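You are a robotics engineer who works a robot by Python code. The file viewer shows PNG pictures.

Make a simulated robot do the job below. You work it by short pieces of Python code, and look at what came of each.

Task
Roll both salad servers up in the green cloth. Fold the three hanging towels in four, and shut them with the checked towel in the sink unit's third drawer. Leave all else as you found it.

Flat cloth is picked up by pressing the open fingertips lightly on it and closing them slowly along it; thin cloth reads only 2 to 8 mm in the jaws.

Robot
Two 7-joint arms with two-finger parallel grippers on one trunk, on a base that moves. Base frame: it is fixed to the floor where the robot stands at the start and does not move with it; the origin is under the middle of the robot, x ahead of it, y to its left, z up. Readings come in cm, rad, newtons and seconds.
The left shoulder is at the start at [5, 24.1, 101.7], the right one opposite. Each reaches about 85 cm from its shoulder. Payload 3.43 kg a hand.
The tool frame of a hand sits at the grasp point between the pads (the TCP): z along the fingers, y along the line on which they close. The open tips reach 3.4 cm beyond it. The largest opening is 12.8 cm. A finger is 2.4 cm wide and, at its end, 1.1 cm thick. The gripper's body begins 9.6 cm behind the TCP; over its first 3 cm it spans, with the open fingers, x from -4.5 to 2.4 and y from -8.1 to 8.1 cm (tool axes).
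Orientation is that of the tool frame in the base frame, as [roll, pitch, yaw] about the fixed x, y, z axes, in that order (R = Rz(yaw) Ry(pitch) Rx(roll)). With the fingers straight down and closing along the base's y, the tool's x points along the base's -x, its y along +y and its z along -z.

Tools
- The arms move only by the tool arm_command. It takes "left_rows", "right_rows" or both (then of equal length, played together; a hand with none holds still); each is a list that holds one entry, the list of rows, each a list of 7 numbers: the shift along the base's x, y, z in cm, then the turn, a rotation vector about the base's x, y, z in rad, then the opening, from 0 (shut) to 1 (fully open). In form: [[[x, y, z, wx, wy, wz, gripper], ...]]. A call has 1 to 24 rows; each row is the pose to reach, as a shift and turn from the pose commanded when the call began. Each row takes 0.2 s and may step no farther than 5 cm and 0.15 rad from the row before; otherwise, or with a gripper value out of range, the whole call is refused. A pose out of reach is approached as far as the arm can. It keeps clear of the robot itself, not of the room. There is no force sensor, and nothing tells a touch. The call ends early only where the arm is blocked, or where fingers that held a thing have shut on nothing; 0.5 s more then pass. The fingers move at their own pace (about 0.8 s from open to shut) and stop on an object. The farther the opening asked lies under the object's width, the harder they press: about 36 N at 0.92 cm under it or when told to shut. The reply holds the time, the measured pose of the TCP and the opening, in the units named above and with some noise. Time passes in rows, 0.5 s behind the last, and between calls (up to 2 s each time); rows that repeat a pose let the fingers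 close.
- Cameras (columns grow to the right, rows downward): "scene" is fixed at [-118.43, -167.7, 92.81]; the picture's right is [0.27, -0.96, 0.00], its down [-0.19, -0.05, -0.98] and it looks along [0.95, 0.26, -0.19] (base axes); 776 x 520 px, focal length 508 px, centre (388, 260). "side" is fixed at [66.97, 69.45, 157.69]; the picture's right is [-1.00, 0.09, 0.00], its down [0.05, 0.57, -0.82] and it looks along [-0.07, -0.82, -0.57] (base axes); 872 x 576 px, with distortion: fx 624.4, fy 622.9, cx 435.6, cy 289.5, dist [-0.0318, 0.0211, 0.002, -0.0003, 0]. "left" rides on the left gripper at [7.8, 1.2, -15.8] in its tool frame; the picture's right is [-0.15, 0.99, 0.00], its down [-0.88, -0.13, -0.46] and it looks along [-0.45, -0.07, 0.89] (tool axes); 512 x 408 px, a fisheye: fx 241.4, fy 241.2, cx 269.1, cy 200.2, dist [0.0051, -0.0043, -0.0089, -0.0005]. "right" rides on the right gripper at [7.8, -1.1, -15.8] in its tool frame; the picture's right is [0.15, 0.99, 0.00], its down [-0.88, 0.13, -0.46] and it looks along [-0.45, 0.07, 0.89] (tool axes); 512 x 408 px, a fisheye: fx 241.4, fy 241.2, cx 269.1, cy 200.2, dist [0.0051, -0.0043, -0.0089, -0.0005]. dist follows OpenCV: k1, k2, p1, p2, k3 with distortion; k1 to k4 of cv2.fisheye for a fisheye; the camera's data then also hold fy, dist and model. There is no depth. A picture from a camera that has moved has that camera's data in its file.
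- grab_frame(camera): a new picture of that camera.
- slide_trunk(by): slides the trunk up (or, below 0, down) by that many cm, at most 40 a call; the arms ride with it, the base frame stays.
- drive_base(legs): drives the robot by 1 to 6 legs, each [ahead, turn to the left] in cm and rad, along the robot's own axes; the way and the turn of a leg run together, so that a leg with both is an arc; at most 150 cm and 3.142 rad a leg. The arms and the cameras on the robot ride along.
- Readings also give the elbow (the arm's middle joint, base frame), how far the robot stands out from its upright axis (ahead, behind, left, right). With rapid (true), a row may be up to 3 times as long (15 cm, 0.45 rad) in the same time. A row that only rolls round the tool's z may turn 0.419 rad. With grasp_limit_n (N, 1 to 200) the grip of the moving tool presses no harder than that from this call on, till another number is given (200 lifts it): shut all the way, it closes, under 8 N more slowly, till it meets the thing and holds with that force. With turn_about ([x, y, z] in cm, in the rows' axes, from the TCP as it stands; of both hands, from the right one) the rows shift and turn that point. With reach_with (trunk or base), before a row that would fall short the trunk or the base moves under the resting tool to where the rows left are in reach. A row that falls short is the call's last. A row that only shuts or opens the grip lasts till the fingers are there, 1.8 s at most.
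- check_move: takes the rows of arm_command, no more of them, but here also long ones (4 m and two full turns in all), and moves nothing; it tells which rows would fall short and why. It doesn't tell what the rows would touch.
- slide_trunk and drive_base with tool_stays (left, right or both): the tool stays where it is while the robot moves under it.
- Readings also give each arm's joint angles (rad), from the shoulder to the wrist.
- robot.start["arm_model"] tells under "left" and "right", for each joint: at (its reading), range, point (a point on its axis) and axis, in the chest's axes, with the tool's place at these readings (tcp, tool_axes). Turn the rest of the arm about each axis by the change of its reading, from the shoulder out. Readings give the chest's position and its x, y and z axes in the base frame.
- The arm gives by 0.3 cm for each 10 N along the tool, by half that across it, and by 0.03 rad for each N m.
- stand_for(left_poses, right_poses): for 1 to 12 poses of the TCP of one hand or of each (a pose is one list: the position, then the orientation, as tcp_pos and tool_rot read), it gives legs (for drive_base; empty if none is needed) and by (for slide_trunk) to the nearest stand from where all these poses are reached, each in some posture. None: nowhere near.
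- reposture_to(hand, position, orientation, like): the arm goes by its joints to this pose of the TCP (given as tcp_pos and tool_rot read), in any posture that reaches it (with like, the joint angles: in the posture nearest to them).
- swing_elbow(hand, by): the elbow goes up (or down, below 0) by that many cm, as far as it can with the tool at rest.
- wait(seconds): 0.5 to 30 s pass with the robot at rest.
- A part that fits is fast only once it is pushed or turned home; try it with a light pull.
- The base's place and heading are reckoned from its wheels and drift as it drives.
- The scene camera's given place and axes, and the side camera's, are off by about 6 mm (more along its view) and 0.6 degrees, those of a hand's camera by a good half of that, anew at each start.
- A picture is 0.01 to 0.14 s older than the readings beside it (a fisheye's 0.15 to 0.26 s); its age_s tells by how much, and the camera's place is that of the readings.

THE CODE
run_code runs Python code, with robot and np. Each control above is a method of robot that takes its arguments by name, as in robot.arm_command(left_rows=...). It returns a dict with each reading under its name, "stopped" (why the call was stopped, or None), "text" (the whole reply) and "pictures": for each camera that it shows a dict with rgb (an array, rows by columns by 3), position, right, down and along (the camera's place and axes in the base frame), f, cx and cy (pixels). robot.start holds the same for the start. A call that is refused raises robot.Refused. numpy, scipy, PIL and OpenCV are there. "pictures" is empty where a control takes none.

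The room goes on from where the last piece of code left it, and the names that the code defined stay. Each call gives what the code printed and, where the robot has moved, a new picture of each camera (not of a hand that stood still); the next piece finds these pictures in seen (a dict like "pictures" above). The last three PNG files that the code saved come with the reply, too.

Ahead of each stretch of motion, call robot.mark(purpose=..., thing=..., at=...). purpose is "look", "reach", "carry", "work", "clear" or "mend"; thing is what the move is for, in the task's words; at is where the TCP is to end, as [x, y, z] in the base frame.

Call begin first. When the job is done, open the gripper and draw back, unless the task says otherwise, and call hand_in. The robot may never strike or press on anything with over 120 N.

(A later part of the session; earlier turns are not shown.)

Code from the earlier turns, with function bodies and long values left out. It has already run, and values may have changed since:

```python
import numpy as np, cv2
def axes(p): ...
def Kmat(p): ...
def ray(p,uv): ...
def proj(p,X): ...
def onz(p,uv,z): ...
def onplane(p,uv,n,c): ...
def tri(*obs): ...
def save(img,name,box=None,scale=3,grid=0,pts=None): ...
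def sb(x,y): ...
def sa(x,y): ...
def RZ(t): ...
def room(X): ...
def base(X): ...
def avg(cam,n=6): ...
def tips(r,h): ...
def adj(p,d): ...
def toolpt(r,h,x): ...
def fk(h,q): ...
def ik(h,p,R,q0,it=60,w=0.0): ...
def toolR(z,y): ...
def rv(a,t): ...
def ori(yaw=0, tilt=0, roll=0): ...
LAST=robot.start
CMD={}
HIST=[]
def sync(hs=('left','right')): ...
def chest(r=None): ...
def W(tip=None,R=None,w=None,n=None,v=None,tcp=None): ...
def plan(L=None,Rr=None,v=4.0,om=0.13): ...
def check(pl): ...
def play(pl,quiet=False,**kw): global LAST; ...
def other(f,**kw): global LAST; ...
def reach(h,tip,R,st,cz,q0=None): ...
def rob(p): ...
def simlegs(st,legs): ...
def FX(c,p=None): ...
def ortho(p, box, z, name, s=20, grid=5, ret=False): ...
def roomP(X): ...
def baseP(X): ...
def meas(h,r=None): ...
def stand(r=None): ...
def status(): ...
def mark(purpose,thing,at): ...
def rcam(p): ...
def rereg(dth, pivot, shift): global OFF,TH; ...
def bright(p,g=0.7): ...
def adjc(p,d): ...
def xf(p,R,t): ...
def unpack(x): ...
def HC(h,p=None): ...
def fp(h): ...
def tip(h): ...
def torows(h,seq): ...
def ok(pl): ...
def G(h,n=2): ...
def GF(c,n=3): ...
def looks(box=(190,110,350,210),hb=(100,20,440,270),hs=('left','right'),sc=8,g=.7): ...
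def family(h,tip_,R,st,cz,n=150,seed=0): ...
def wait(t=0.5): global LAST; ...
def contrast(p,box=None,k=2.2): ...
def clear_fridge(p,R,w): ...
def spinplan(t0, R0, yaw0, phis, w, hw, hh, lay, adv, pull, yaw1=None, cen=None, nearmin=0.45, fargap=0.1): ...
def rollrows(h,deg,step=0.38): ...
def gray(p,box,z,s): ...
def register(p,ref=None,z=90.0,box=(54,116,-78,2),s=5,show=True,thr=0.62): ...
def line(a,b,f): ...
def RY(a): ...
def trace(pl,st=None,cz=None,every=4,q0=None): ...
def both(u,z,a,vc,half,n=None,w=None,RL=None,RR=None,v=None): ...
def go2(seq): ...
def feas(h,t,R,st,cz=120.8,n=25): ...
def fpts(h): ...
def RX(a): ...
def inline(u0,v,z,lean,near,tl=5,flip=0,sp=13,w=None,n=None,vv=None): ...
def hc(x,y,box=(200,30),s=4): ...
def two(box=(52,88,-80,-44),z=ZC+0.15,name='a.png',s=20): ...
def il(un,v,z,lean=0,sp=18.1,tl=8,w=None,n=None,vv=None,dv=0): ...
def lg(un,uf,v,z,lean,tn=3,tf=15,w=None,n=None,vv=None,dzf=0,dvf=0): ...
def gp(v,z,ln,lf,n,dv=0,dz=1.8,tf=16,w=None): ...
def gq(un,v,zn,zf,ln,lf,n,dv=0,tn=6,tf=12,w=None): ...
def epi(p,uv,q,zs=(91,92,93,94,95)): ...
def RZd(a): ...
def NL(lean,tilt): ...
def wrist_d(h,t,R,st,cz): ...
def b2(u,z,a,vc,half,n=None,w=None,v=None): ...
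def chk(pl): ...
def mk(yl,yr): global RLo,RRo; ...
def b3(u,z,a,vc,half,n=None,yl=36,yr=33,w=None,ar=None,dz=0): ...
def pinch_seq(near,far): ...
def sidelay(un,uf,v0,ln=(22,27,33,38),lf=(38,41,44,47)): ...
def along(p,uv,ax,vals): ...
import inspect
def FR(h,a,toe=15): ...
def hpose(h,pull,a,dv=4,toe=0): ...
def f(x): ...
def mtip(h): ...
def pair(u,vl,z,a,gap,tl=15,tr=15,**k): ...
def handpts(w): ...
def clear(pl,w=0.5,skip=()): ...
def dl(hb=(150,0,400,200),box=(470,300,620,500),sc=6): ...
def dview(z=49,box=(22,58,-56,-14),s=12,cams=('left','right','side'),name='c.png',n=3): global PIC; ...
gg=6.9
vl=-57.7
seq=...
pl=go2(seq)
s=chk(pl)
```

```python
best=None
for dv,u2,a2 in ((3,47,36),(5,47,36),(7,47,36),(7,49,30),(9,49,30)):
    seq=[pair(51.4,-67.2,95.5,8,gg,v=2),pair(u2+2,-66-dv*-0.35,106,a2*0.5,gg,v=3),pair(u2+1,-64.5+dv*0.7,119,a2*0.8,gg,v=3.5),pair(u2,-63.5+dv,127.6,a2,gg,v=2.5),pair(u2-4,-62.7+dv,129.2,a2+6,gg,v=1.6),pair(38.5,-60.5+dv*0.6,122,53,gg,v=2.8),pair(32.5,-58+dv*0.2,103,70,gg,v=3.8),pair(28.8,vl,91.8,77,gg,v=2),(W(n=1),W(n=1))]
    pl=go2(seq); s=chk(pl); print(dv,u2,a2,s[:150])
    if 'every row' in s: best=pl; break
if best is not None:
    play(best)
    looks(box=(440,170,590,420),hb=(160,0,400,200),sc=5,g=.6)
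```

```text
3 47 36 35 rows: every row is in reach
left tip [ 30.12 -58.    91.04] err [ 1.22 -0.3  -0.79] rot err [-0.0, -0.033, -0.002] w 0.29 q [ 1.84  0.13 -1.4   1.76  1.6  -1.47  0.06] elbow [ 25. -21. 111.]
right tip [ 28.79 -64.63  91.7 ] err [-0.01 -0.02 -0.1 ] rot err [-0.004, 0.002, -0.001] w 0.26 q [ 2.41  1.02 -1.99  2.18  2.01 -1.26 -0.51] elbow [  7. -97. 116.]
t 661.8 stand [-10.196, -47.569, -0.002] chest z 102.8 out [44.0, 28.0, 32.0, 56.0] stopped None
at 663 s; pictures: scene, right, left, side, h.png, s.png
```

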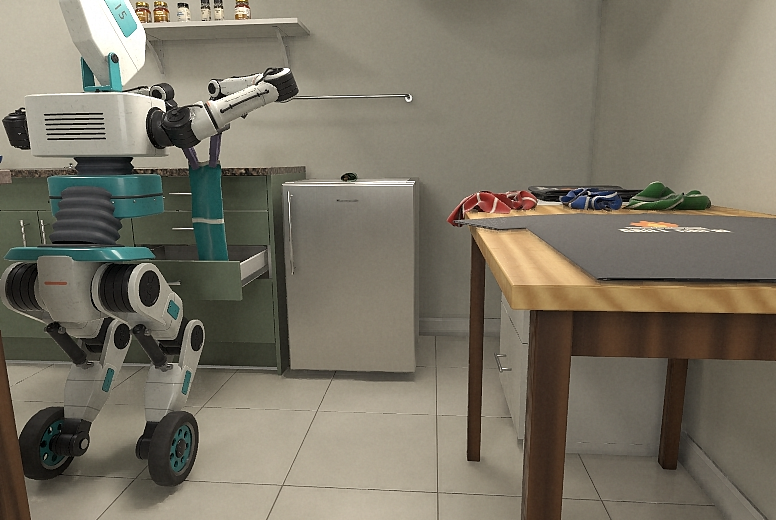

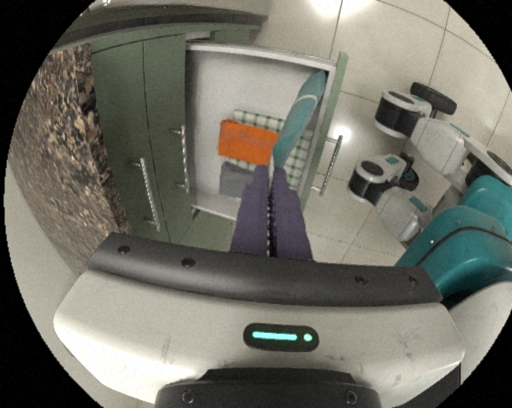

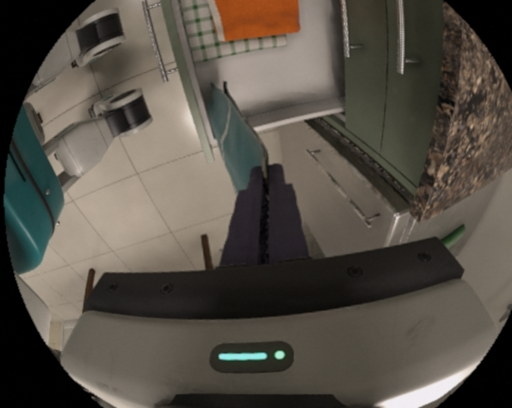

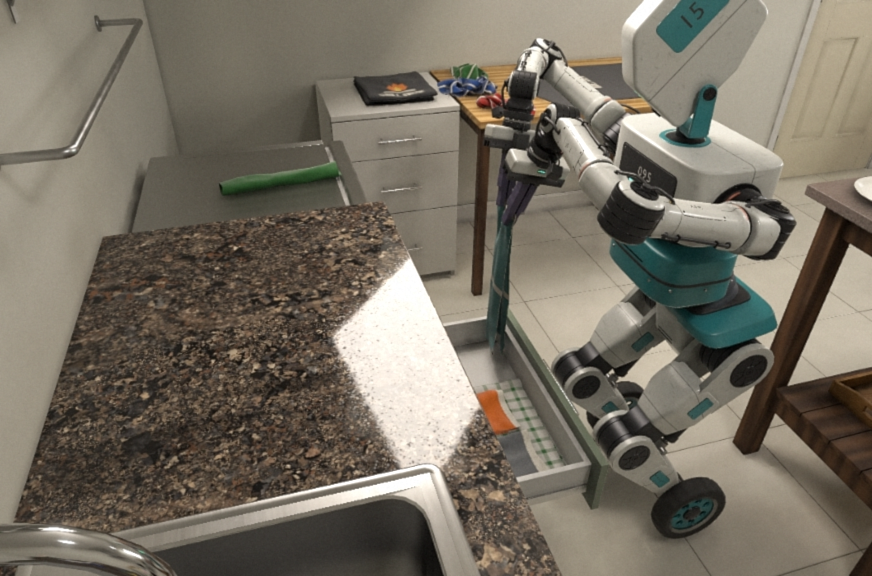

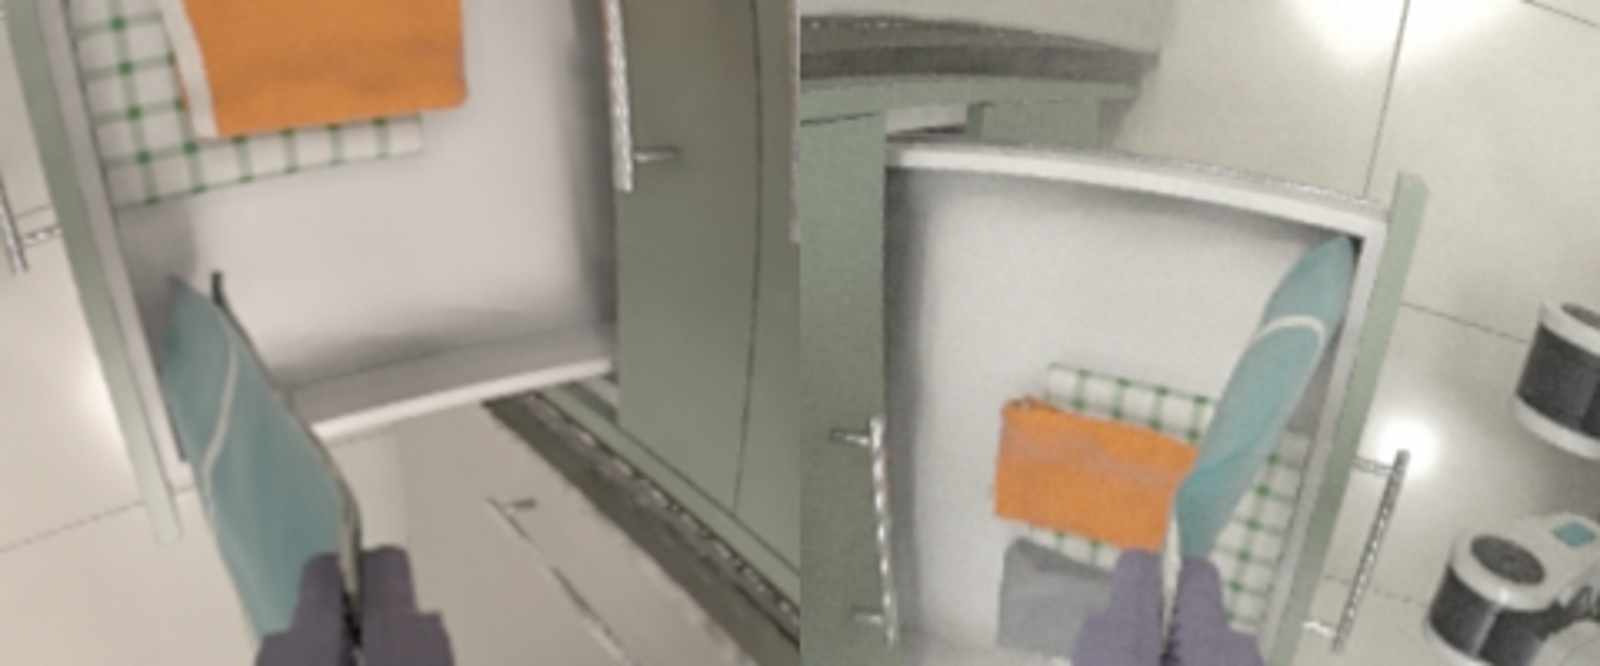

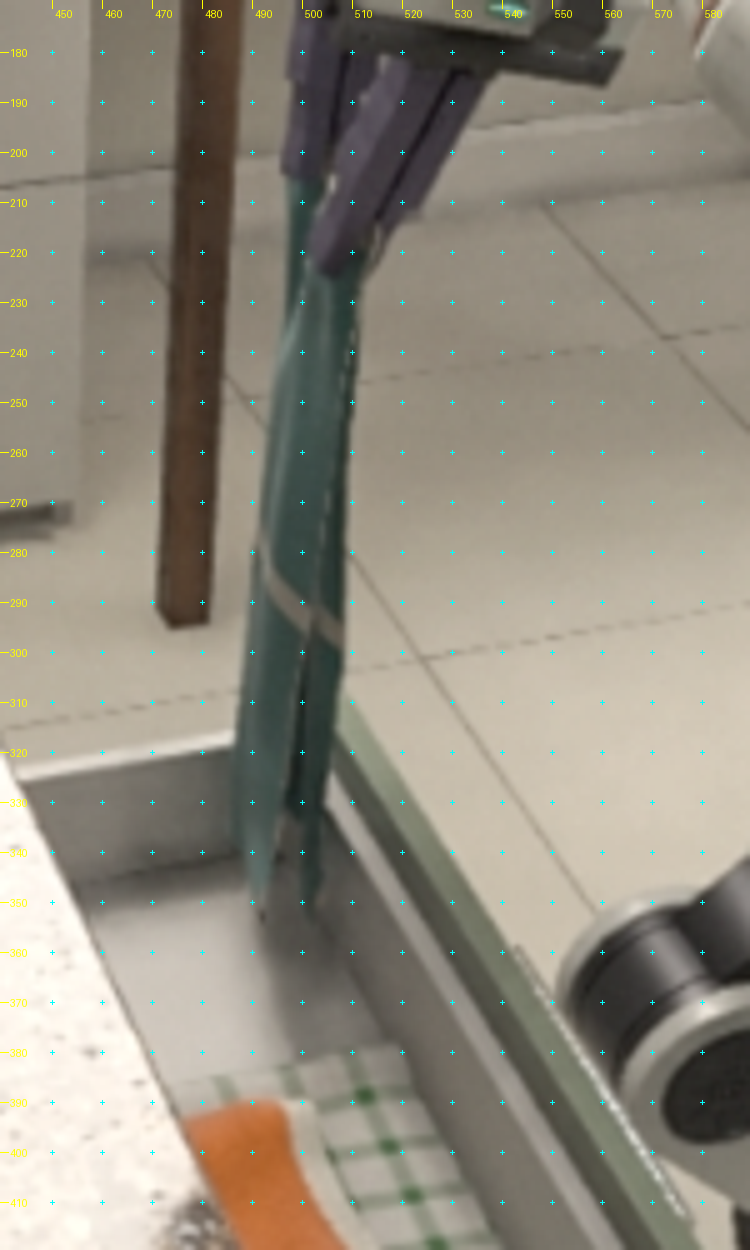

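```python
print(LAST['text'][:1500]); print(CMD['left'][0], tip('left'), tip('right'))
pL=G('left',4); pR=G('right',4); s6=GF('side',4); c6=GF('scene',4)
save(bright(s6,.7),'a.png',(460,20,720,260),4,20)
save(bright(c6,.7),'b.png',(110,40,310,280),5,20)
```

```text
time: 661.8
left_tcp_pos: [34.54, -51.33, 94.21]
left_tool_rot: [2.873, 0.253, 1.689]
left_grip_width: 0.29
left_joint angles: [1.841, 0.133, -1.403, 1.759, 1.597, -1.473, 0.061]
left_elbow: [23.2, -17.1, 111.4]
right_tcp_pos: [34.91, -59.79, 94.9]
right_tool_rot: [-2.909, 0.251, -1.323]
right_grip_width: 0.26
right_joint angles: [2.407, 1.018, -1.991, 2.183, 2.012, -1.26, -0.51]
right_elbow: [20.4, -94.7, 115.5]
left joints allow a turn about the tool's z of: [2.967, -2.967]
right joints allow a turn about the tool's z of: [3.665, -2.443]
trunk travel left (down, up): [-20.0, 20.1]
robot x, y, heading: [-6.03, -49.38, 0.187]
stands out: [44.0, 28.0, 32.0, 56.0]
chest position: [-6.08, -49.36, 102.8]
chest axes: [[0.9824, 0.1867, 0.0], [-0.1867, 0.9824, 0.0001], [0.0, -0.0001, 1.0]]
[ 28.06 -56.82  95.  ] [ 28.8 -57.7  91.8] [ 28.8 -64.6  91.8]
at 663 s; pictures: a.png, b.png
```

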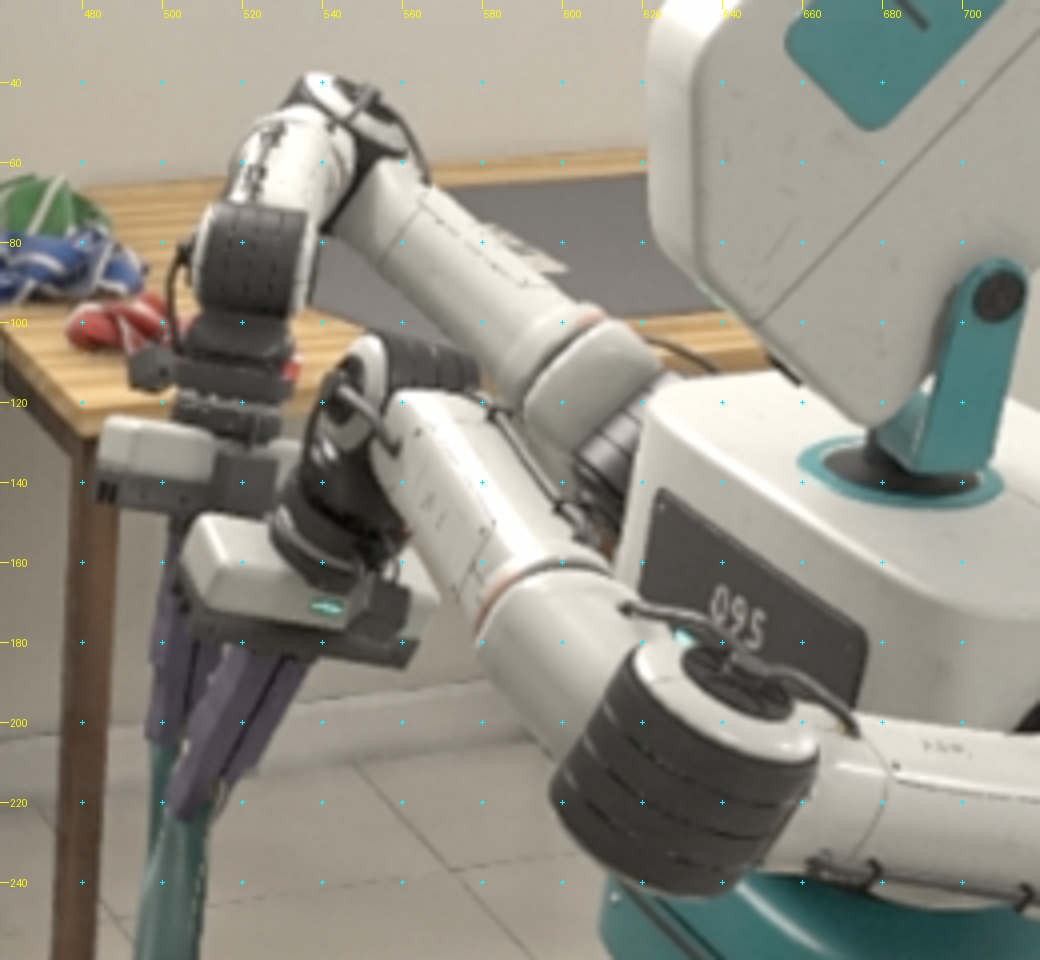

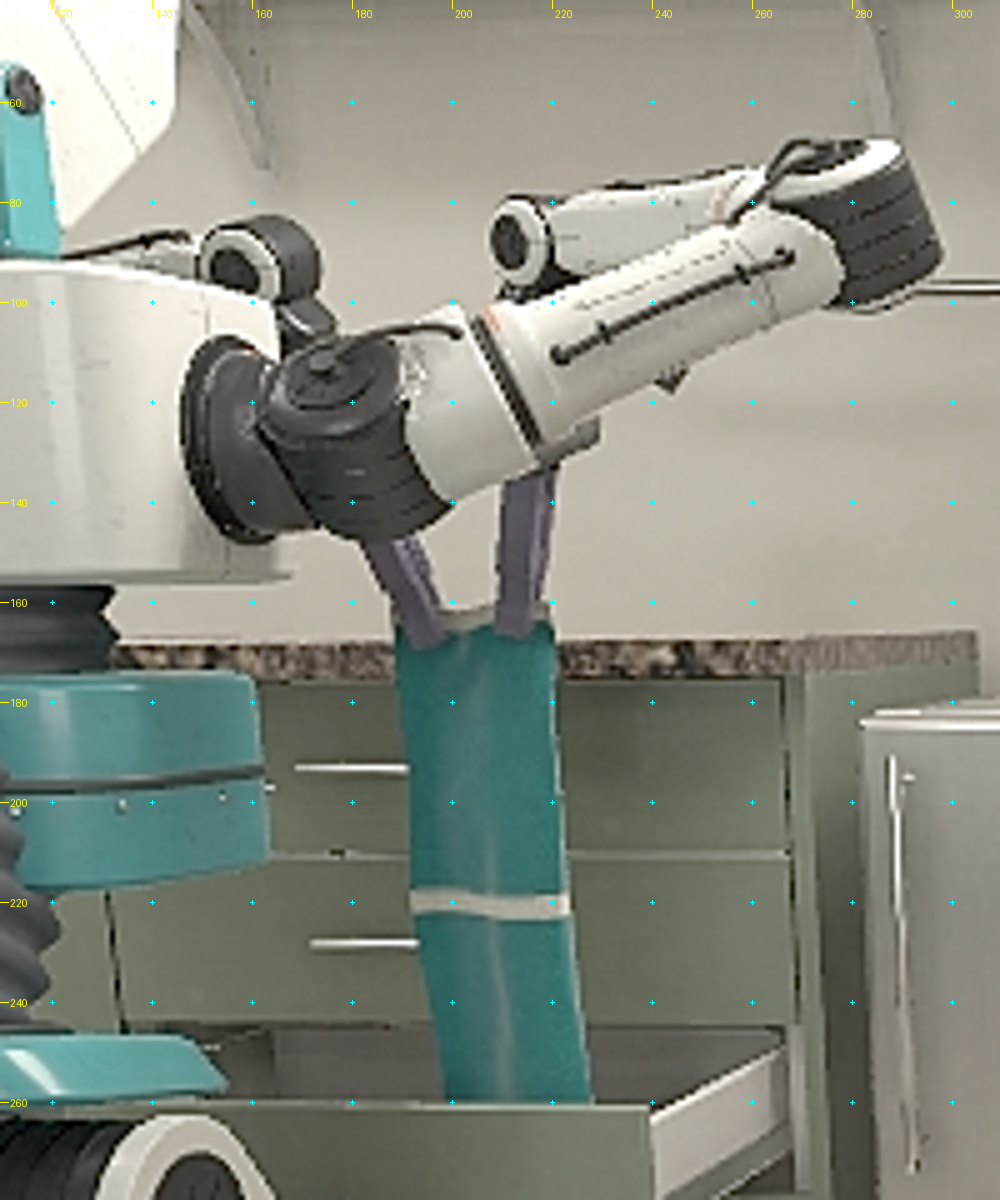

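```python
for h,p,off in (('left',pL,(7.8,1.2,-15.8)),('right',pR,(7.8,-1.1,-15.8))):
    print(h,p['position']-(CMD[h][0]+CMD[h][1]@np.array(off)))
r=robot.check_move(left_rows=[[[0,0,0,0,0,0,0]]]); print(r['text'][:600] if 'text' in r else r)
save(bright(pL,.55),'a.png',(190,60,290,180),8,10)
save(bright(pR,.6),'b.png',(260,55,360,175),8,10)
save(bright(s6,.55),'c.png',(465,280,535,370),10,10)
```

```text
left [ 0.79 -0.71 -1.01]
right [-0.08 -0.02  0.34]
every row is in reach
at 663 s; pictures: scene, side, a.png, b.png, c.png
```

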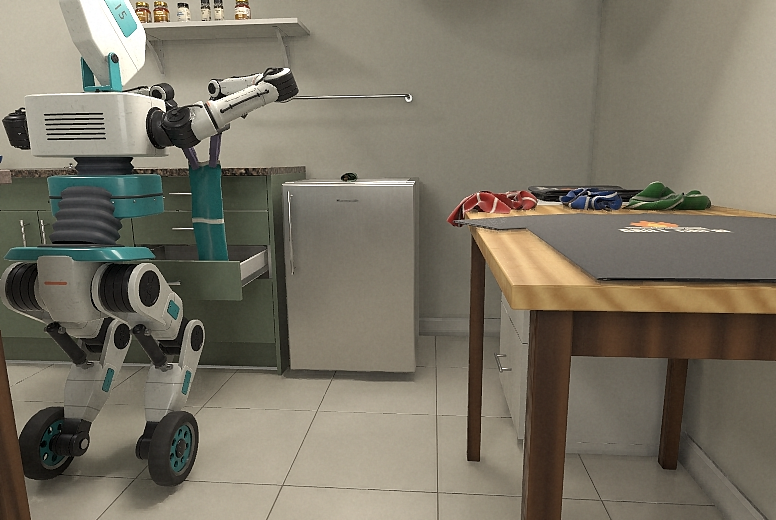

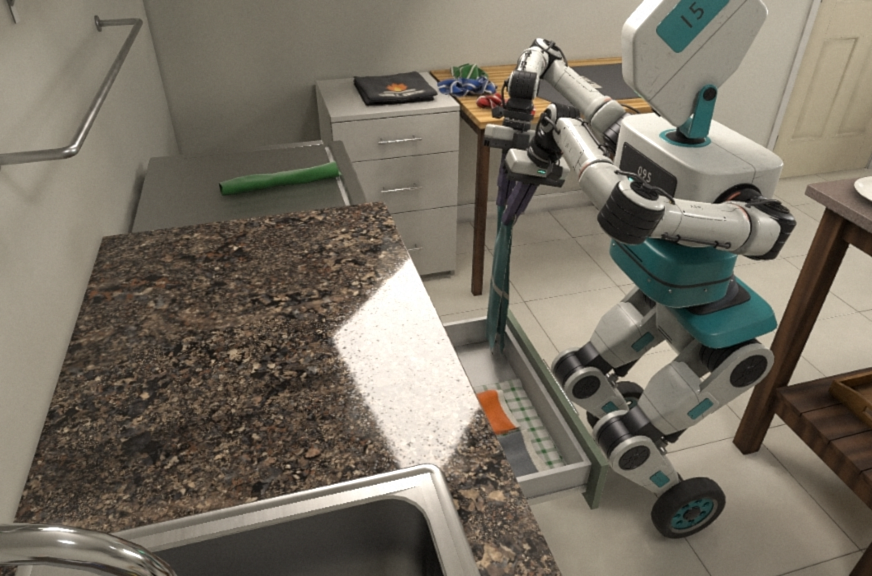

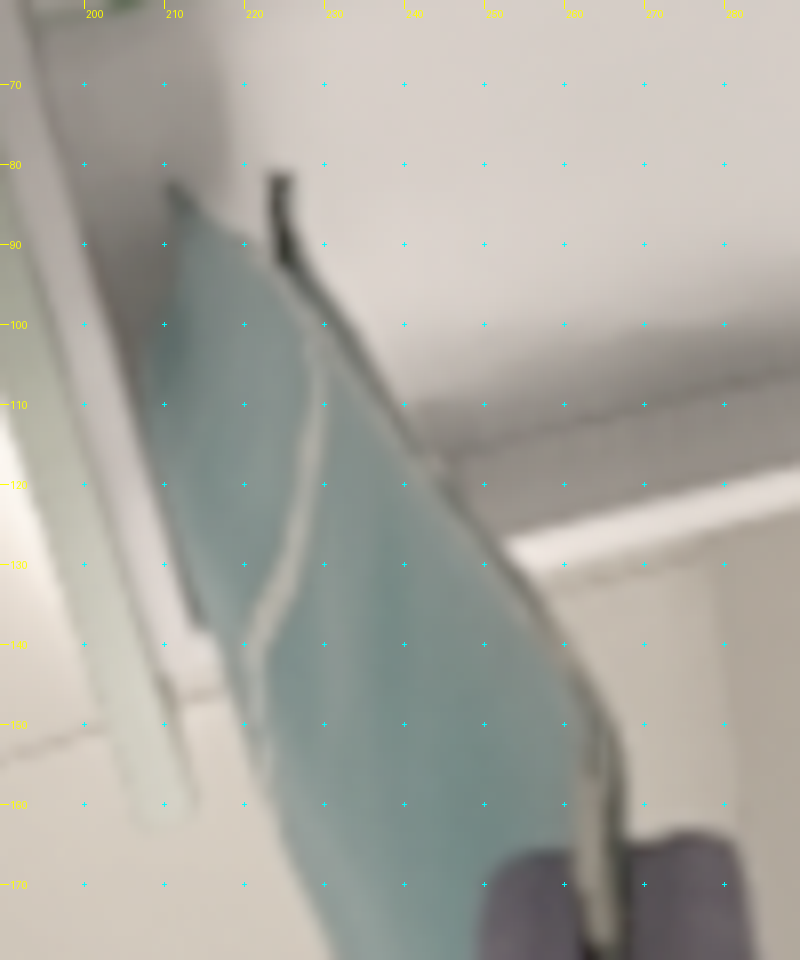

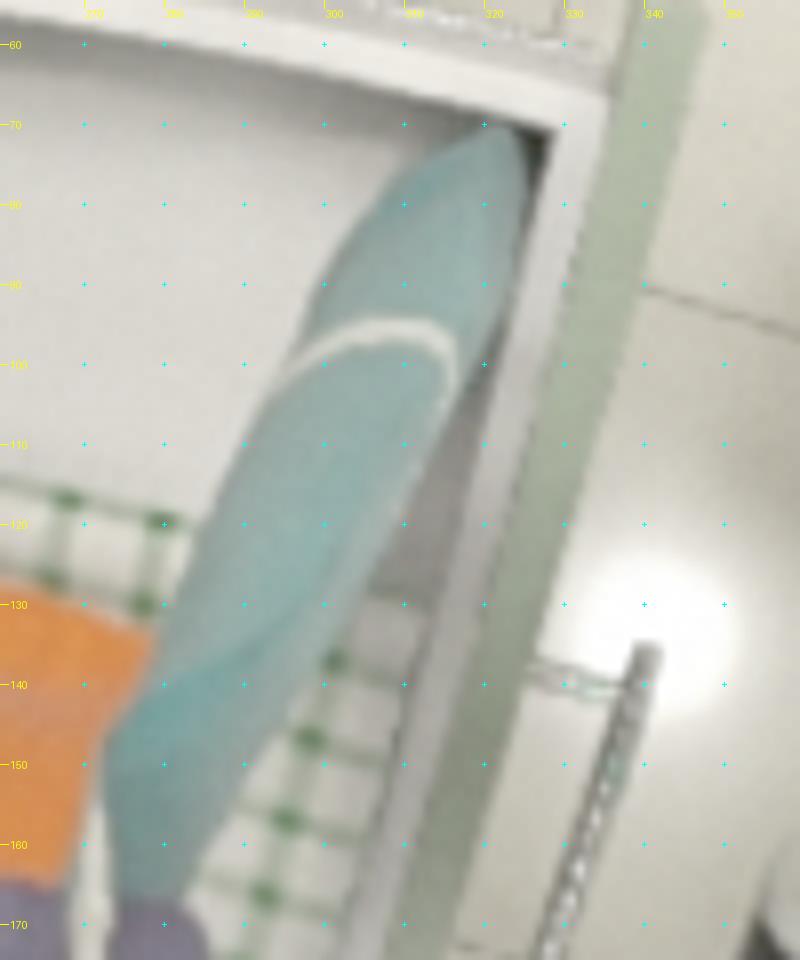

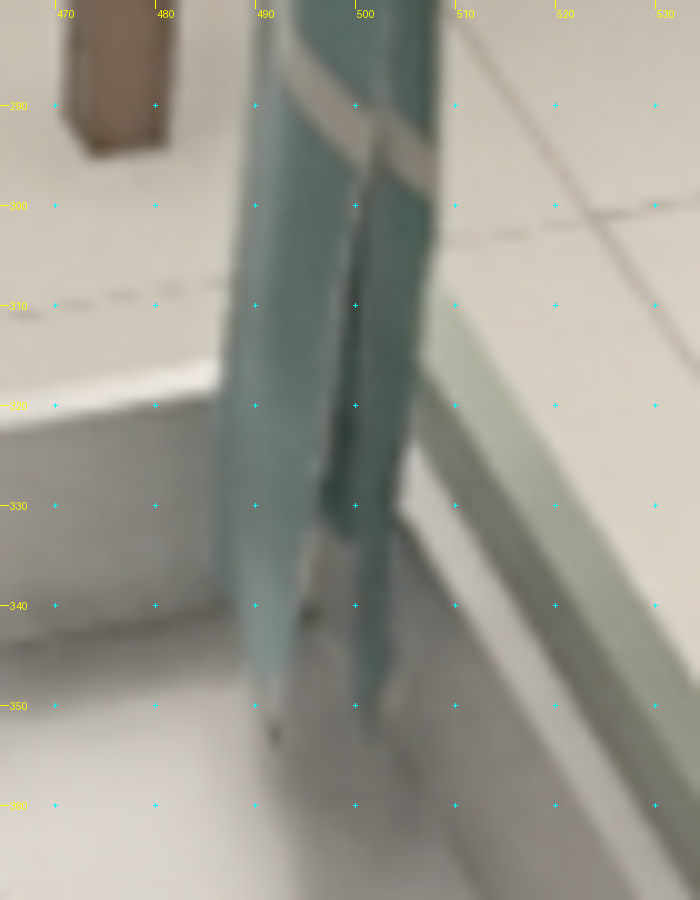

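```python
import types
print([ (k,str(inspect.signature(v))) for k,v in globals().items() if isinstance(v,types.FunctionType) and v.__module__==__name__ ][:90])
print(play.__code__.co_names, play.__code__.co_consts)
print('L corners',tri((pL,(224.5,81)),(s6,(492,354))),tri((pL,(210.5,82)),(s6,(501.5,353))),'fold',tri((pR,(322,70)),(s6,(498,333.5))))
```

```text
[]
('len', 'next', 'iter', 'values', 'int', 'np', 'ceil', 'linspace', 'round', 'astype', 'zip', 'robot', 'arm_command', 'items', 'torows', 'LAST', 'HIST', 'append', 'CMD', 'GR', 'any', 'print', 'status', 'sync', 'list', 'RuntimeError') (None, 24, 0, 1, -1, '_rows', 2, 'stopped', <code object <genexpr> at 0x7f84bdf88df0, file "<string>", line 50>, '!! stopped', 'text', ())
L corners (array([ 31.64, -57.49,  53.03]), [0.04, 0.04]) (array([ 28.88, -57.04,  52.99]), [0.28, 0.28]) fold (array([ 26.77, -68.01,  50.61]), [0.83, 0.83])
at 663 s; pictures: none, as the robot has not moved
```

```python
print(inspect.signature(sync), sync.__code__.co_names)
for hh in HIST[-2:]:
    if isinstance(hh,dict): print(hh.get('stopped'),hh.get('text','')[:700])
    else: print(type(hh),[ (x.get('text','')[:500] if isinstance(x,dict) else x) for x in hh] if isinstance(hh,(list,tuple)) else hh)
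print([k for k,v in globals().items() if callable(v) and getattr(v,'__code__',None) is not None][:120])
```

```text
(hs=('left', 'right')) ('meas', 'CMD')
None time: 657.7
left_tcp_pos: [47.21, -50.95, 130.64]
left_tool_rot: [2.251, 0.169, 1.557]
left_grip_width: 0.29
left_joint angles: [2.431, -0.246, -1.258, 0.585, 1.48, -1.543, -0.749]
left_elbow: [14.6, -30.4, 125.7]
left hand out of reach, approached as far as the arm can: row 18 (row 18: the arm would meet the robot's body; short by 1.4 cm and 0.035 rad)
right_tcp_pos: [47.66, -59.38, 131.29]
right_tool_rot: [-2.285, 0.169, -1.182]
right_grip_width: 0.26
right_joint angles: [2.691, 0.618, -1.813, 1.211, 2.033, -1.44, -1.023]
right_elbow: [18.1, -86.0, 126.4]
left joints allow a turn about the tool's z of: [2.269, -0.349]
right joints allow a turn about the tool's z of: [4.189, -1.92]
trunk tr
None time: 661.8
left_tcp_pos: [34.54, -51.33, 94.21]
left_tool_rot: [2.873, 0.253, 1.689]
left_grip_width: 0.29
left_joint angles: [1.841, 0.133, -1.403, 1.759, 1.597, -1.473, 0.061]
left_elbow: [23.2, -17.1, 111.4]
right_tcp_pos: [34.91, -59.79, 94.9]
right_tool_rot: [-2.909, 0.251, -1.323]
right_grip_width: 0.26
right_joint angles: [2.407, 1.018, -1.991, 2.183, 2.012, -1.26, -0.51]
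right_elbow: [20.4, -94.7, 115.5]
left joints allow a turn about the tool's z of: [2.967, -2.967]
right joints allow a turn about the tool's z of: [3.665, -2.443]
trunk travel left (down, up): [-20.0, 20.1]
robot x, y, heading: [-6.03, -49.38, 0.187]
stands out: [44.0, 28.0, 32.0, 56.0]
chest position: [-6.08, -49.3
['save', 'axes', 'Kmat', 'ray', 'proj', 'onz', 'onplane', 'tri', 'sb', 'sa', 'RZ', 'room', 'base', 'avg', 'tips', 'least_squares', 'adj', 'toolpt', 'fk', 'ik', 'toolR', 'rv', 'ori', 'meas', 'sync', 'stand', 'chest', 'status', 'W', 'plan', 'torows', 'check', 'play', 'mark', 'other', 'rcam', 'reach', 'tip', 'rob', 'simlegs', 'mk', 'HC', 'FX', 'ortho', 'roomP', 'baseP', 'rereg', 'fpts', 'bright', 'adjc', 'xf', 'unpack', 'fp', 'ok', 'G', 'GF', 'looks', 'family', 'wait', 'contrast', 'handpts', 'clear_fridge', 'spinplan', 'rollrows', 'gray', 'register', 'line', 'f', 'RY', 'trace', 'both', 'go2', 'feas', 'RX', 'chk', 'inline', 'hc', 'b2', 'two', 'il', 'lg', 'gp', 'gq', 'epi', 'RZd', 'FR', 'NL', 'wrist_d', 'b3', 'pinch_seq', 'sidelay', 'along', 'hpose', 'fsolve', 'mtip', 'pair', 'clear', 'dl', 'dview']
at 663 s; pictures: none, as the robot has not moved
```

```python
sync(('left',)); print(tip('left'))
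mark('work','fold teal towel',(33.8,-56.7,53.5))
vl=-57.4
pl=go2([pair(28.8,vl,88.6,77,gg,v=1.1),(W(n=1),W(n=1))]); s=chk(pl); print(s)
if 'every row' in s: 
    play(pl)
    pL=G('left',4); pR=G('right',4); s6=GF('side',4)
    save(bright(pL,.55),'a.png',(190,50,290,170),8,10)
    save(bright(pR,.6),'b.png',(260,55,360,175),8,10)
    save(bright(s6,.55),'c.png',(465,290,535,380),10,10)
```

```text
[ 30.12 -58.    91.04]
4 rows: every row is in reach
left tip [ 28.85 -57.36  88.65] err [0.04 0.05 0.04] rot err [-0.003, -0.004, -0.001] w 0.29 q [ 1.8   0.16 -1.42  1.83  1.58 -1.45  0.1 ] elbow [ 25. -21. 110.]
right tip [ 28.81 -64.34  88.56] err [ 0.02 -0.03 -0.04] rot err [-0.002, 0.002, -0.001] w 0.26 q [ 2.34  1.03 -2.02  2.23  1.92 -1.2  -0.48] elbow [  8. -97. 114.]
t 664.4 stand [-10.196, -47.569, -0.002] chest z 102.8 out [43.0, 28.0, 32.0, 56.0] stopped None
at 665 s; pictures: scene, right, left, side, a.png, b.png, c.png
```

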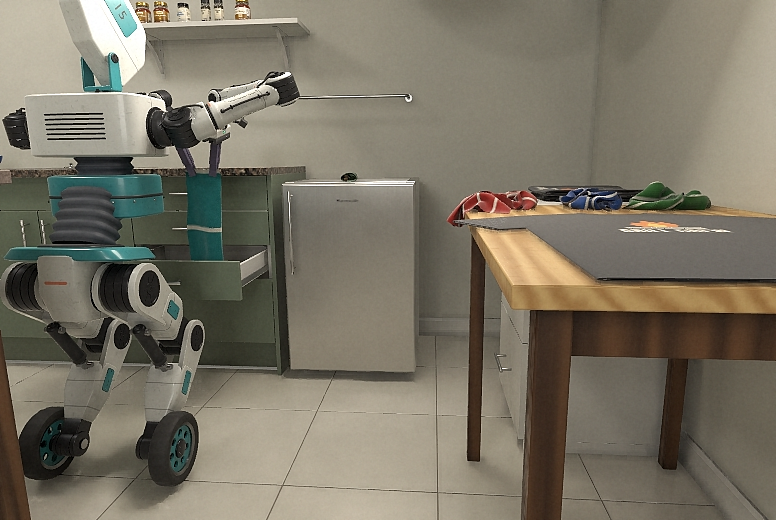

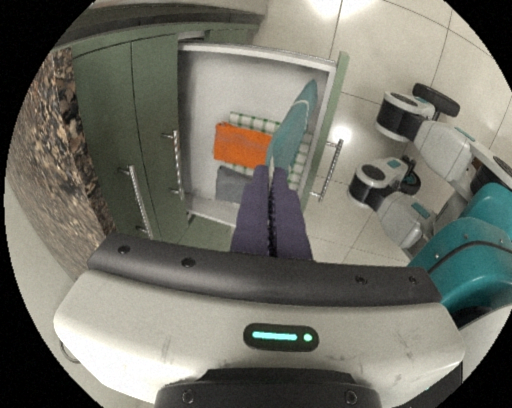

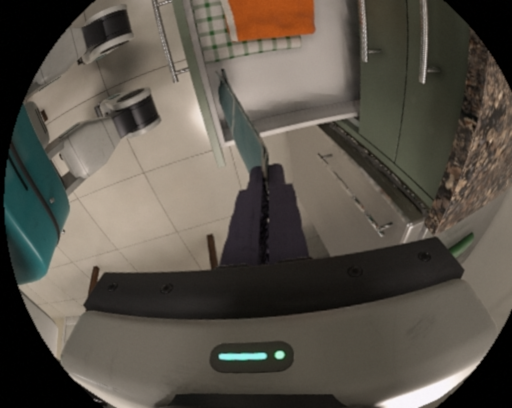

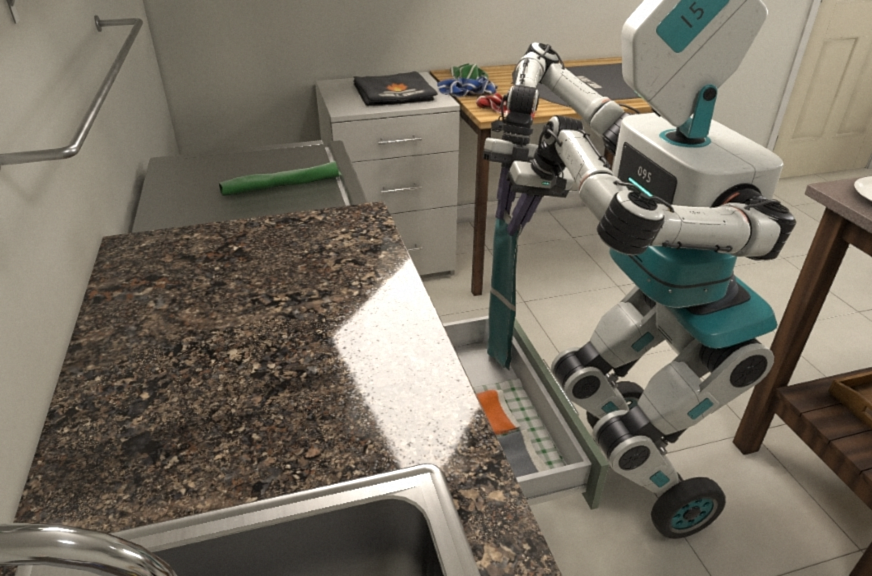

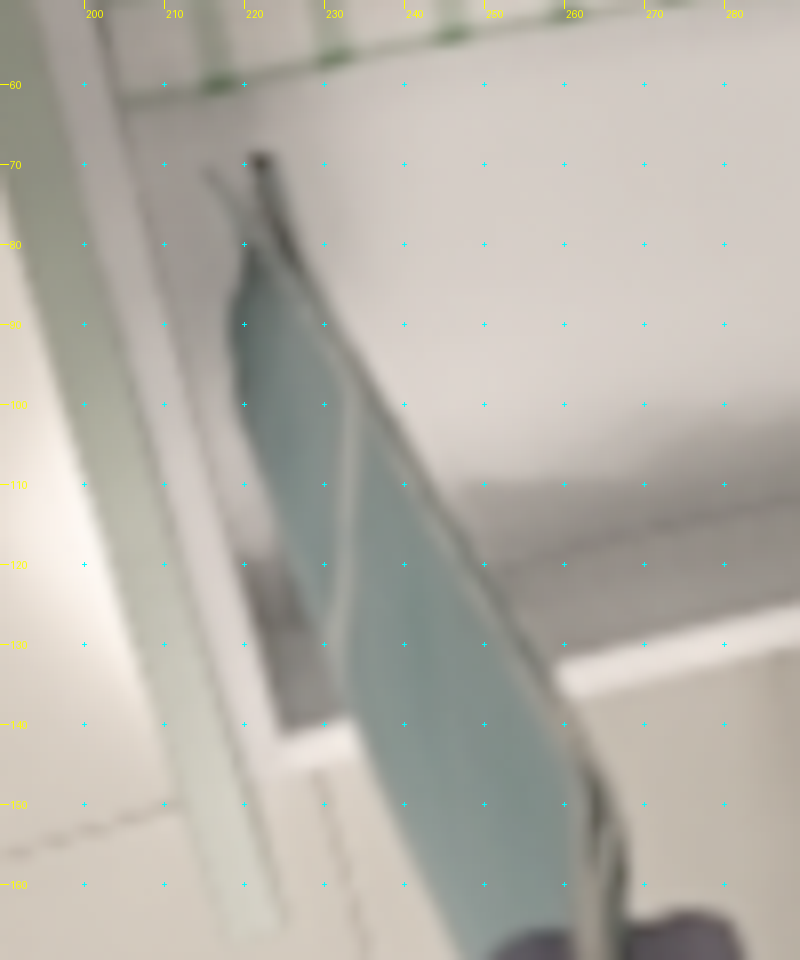

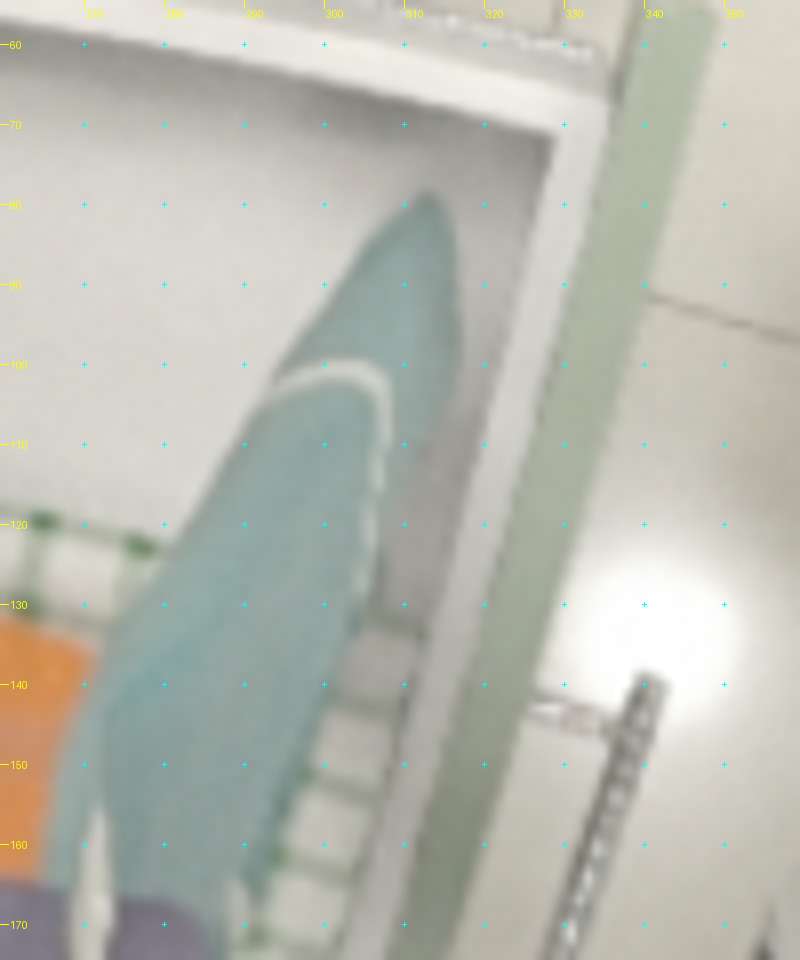

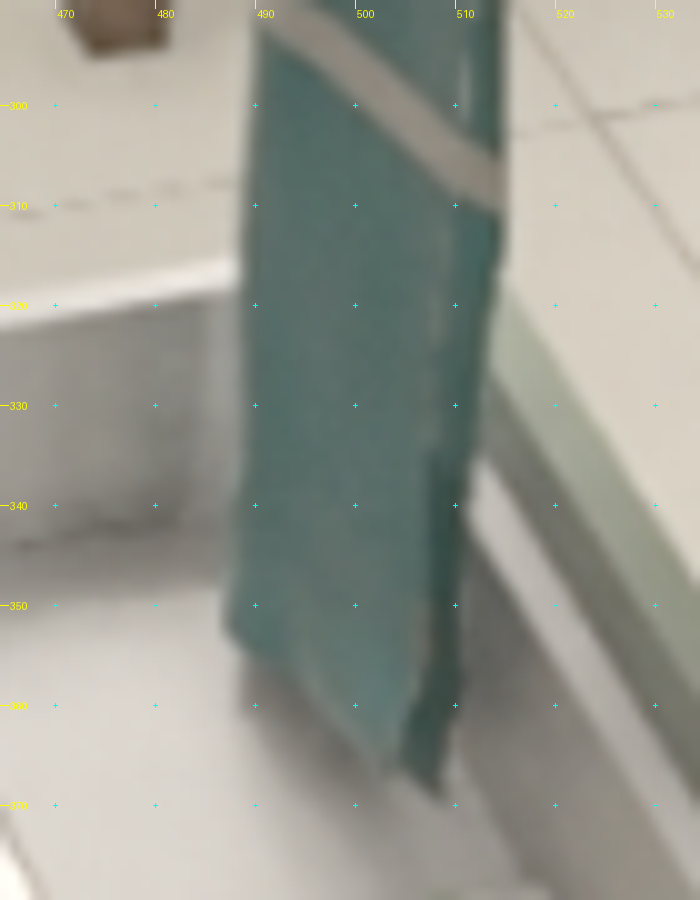

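```python
A=tri((pL,(222,68.5)),(s6,(503.5,367))); B=tri((pL,(215,70)),(s6,(508.5,369.5))); C=tri((pR,(313,78.5)),(s6,(487,352))); print(A,B,C)
zt=88.6-(min(A[0][2],B[0][2])-47.6); print('touchdown',zt)
```

```text
(array([ 29.46, -54.06,  50.94]), [0.14, 0.14]) (array([ 27.95, -54.2 ,  49.6 ]), [0.13, 0.13]) (array([ 29.47, -65.4 ,  46.66]), [0.32, 0.32])
touchdown 86.6
at 665 s; pictures: none, as the robot has not moved
```

```python
vl=-57.6
seq=[pair(30,vl,86.9,76,gg,v=1.0),pair(33.5,vl,84.9,73,gg,v=1.4),pair(40,vl,82.2,68,gg,v=1.7),(W(n=1),W(n=1))]
pl=go2(seq); print(len(pl['left']),clear(pl)); s=chk(pl); print(s)
if 'every row' in s: 
    play(pl); dview(48.2,(22,50,-72,-46),18); save(bright(PIC['side'],.55),'b.png',(445,310,525,390),11,10)
```

```text
12 {}
12 rows: every row is in reach
left tip [ 40.   -57.55  82.27] err [-0.02  0.06  0.06] rot err [-0.002, -0.005, 0.003] w 0.29 q [ 1.69  0.15 -1.59  1.64  1.32 -1.27 -0.08] elbow [ 26. -21. 106.]
right tip [ 40.03 -64.57  82.14] err [ 0.03 -0.08 -0.07] rot err [0.004, -0.0, -0.002] w 0.26 q [ 2.13  0.91 -2.13  2.02  1.63 -0.91 -0.54] elbow [ 13. -95. 113.]
t 668.5 stand [-10.196, -47.569, -0.002] chest z 102.89 out [52.0, 28.0, 32.0, 55.0] stopped None
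at 669 s; pictures: scene, right, left, side, c.png, b.png
```

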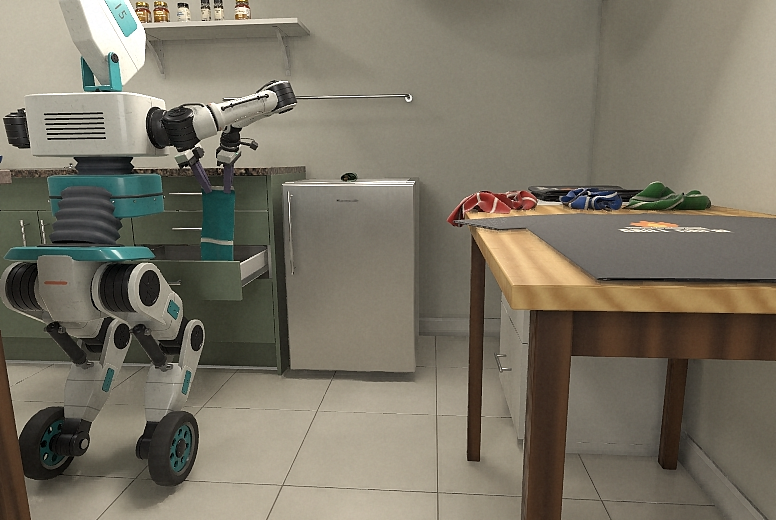

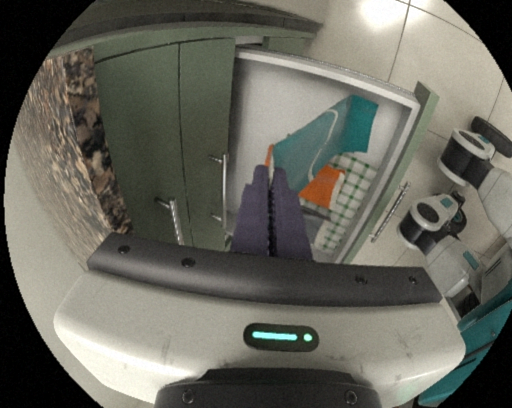

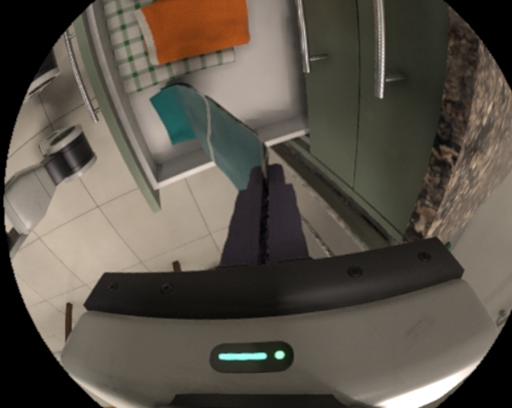

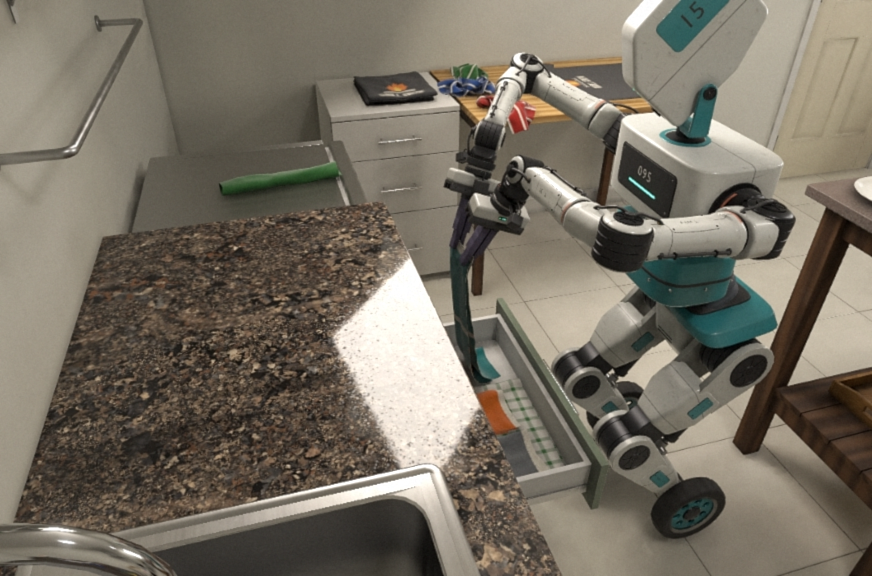

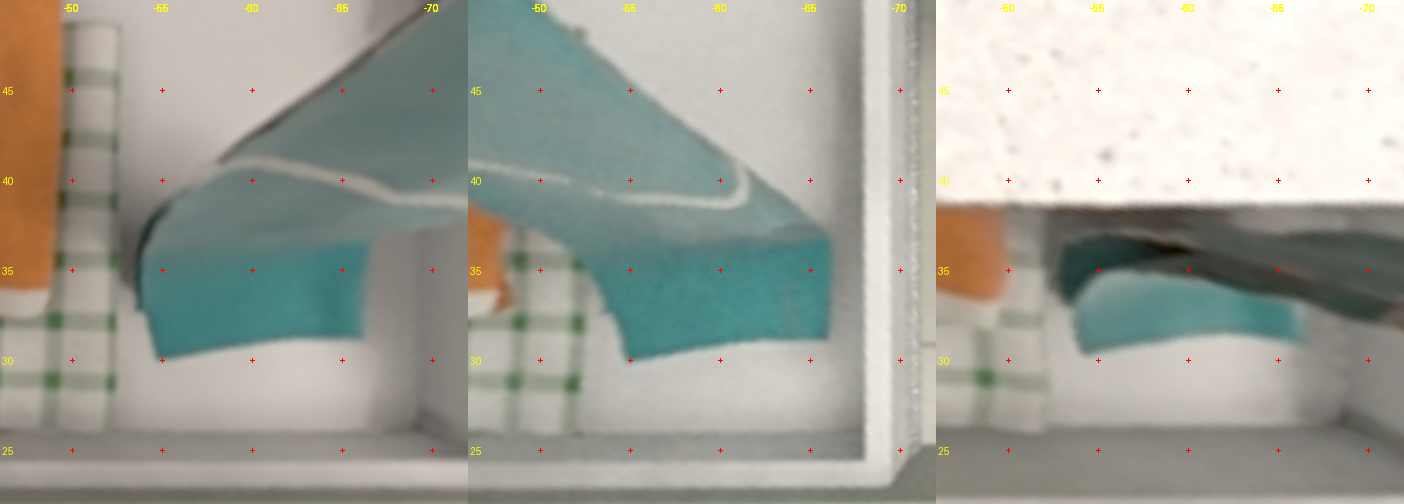

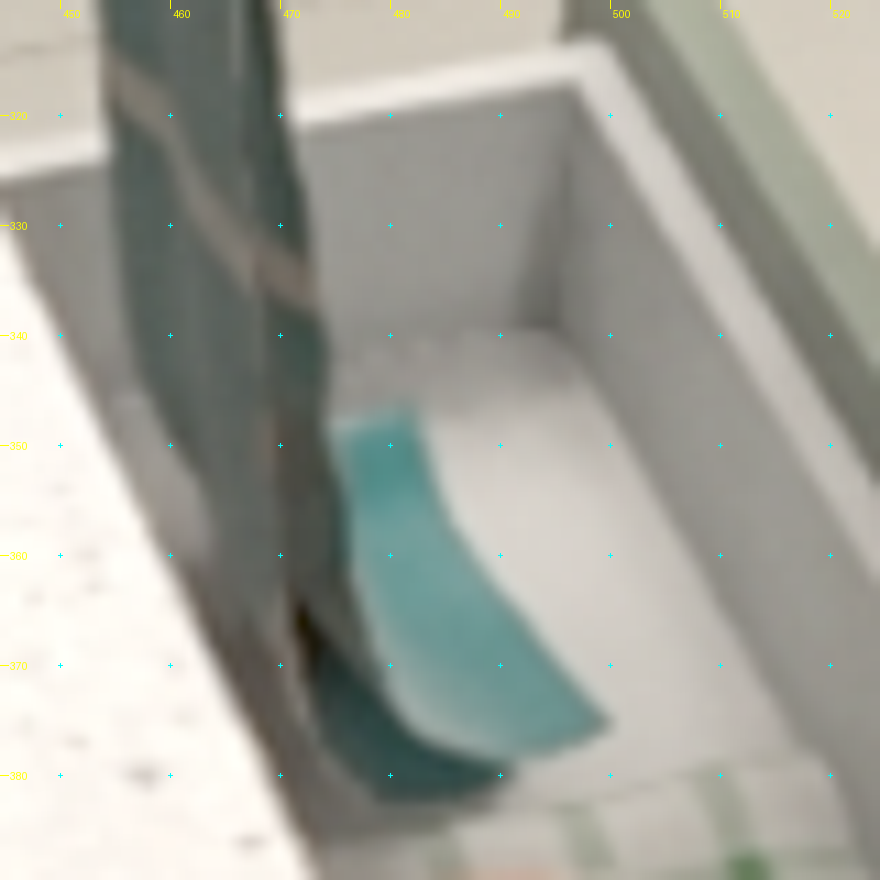

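```python
seq=[pair(45.8,vl,77.6,62,gg,v=2.2),pair(49.4,vl,71.8,57,gg,v=2.2),pair(49.8,vl,67.2,55,gg,v=1.6),pair(46.7,vl,62.8,58,gg,v=1.8),pair(41.3,vl,57.9,66,gg,v=2),pair(36.9,vl,54.2,74,gg,v=1.6),(W(n=1),W(n=1))]
pl=go2(seq); print(len(pl['left']),clear(pl)); s=chk(pl); print(s)
if 'every row' in s: 
    play(pl); looks(box=None,hb=(100,40,420,280),g=.6); dview(49.0,(24,60,-72,-44),18,cams=('left','right'))
```

```text
23 {('right', 'wallR'): (2.9, 22)}
23 rows: every row is in reach
left tip [ 36.89 -57.62  54.29] err [-0.03 -0.01  0.08] rot err [-0.002, -0.005, 0.001] w 0.29 q [ 1.2   0.06 -1.88  1.35  0.96 -0.9  -0.04] elbow [ 23. -24.  91.]
right tip [ 36.95 -64.52  54.15] err [ 0.05 -0.02 -0.05] rot err [-0.0, -0.001, -0.002] w 0.26 q [ 1.42  0.75 -2.17  1.74  1.03 -0.56 -0.29] elbow [ 18. -92.  98.]
t 673.8 stand [-10.196, -47.569, -0.002] chest z 102.95 out [50.0, 28.0, 30.0, 52.0] stopped None
at 674 s; pictures: scene, right, left, side, h.png, c.png
```

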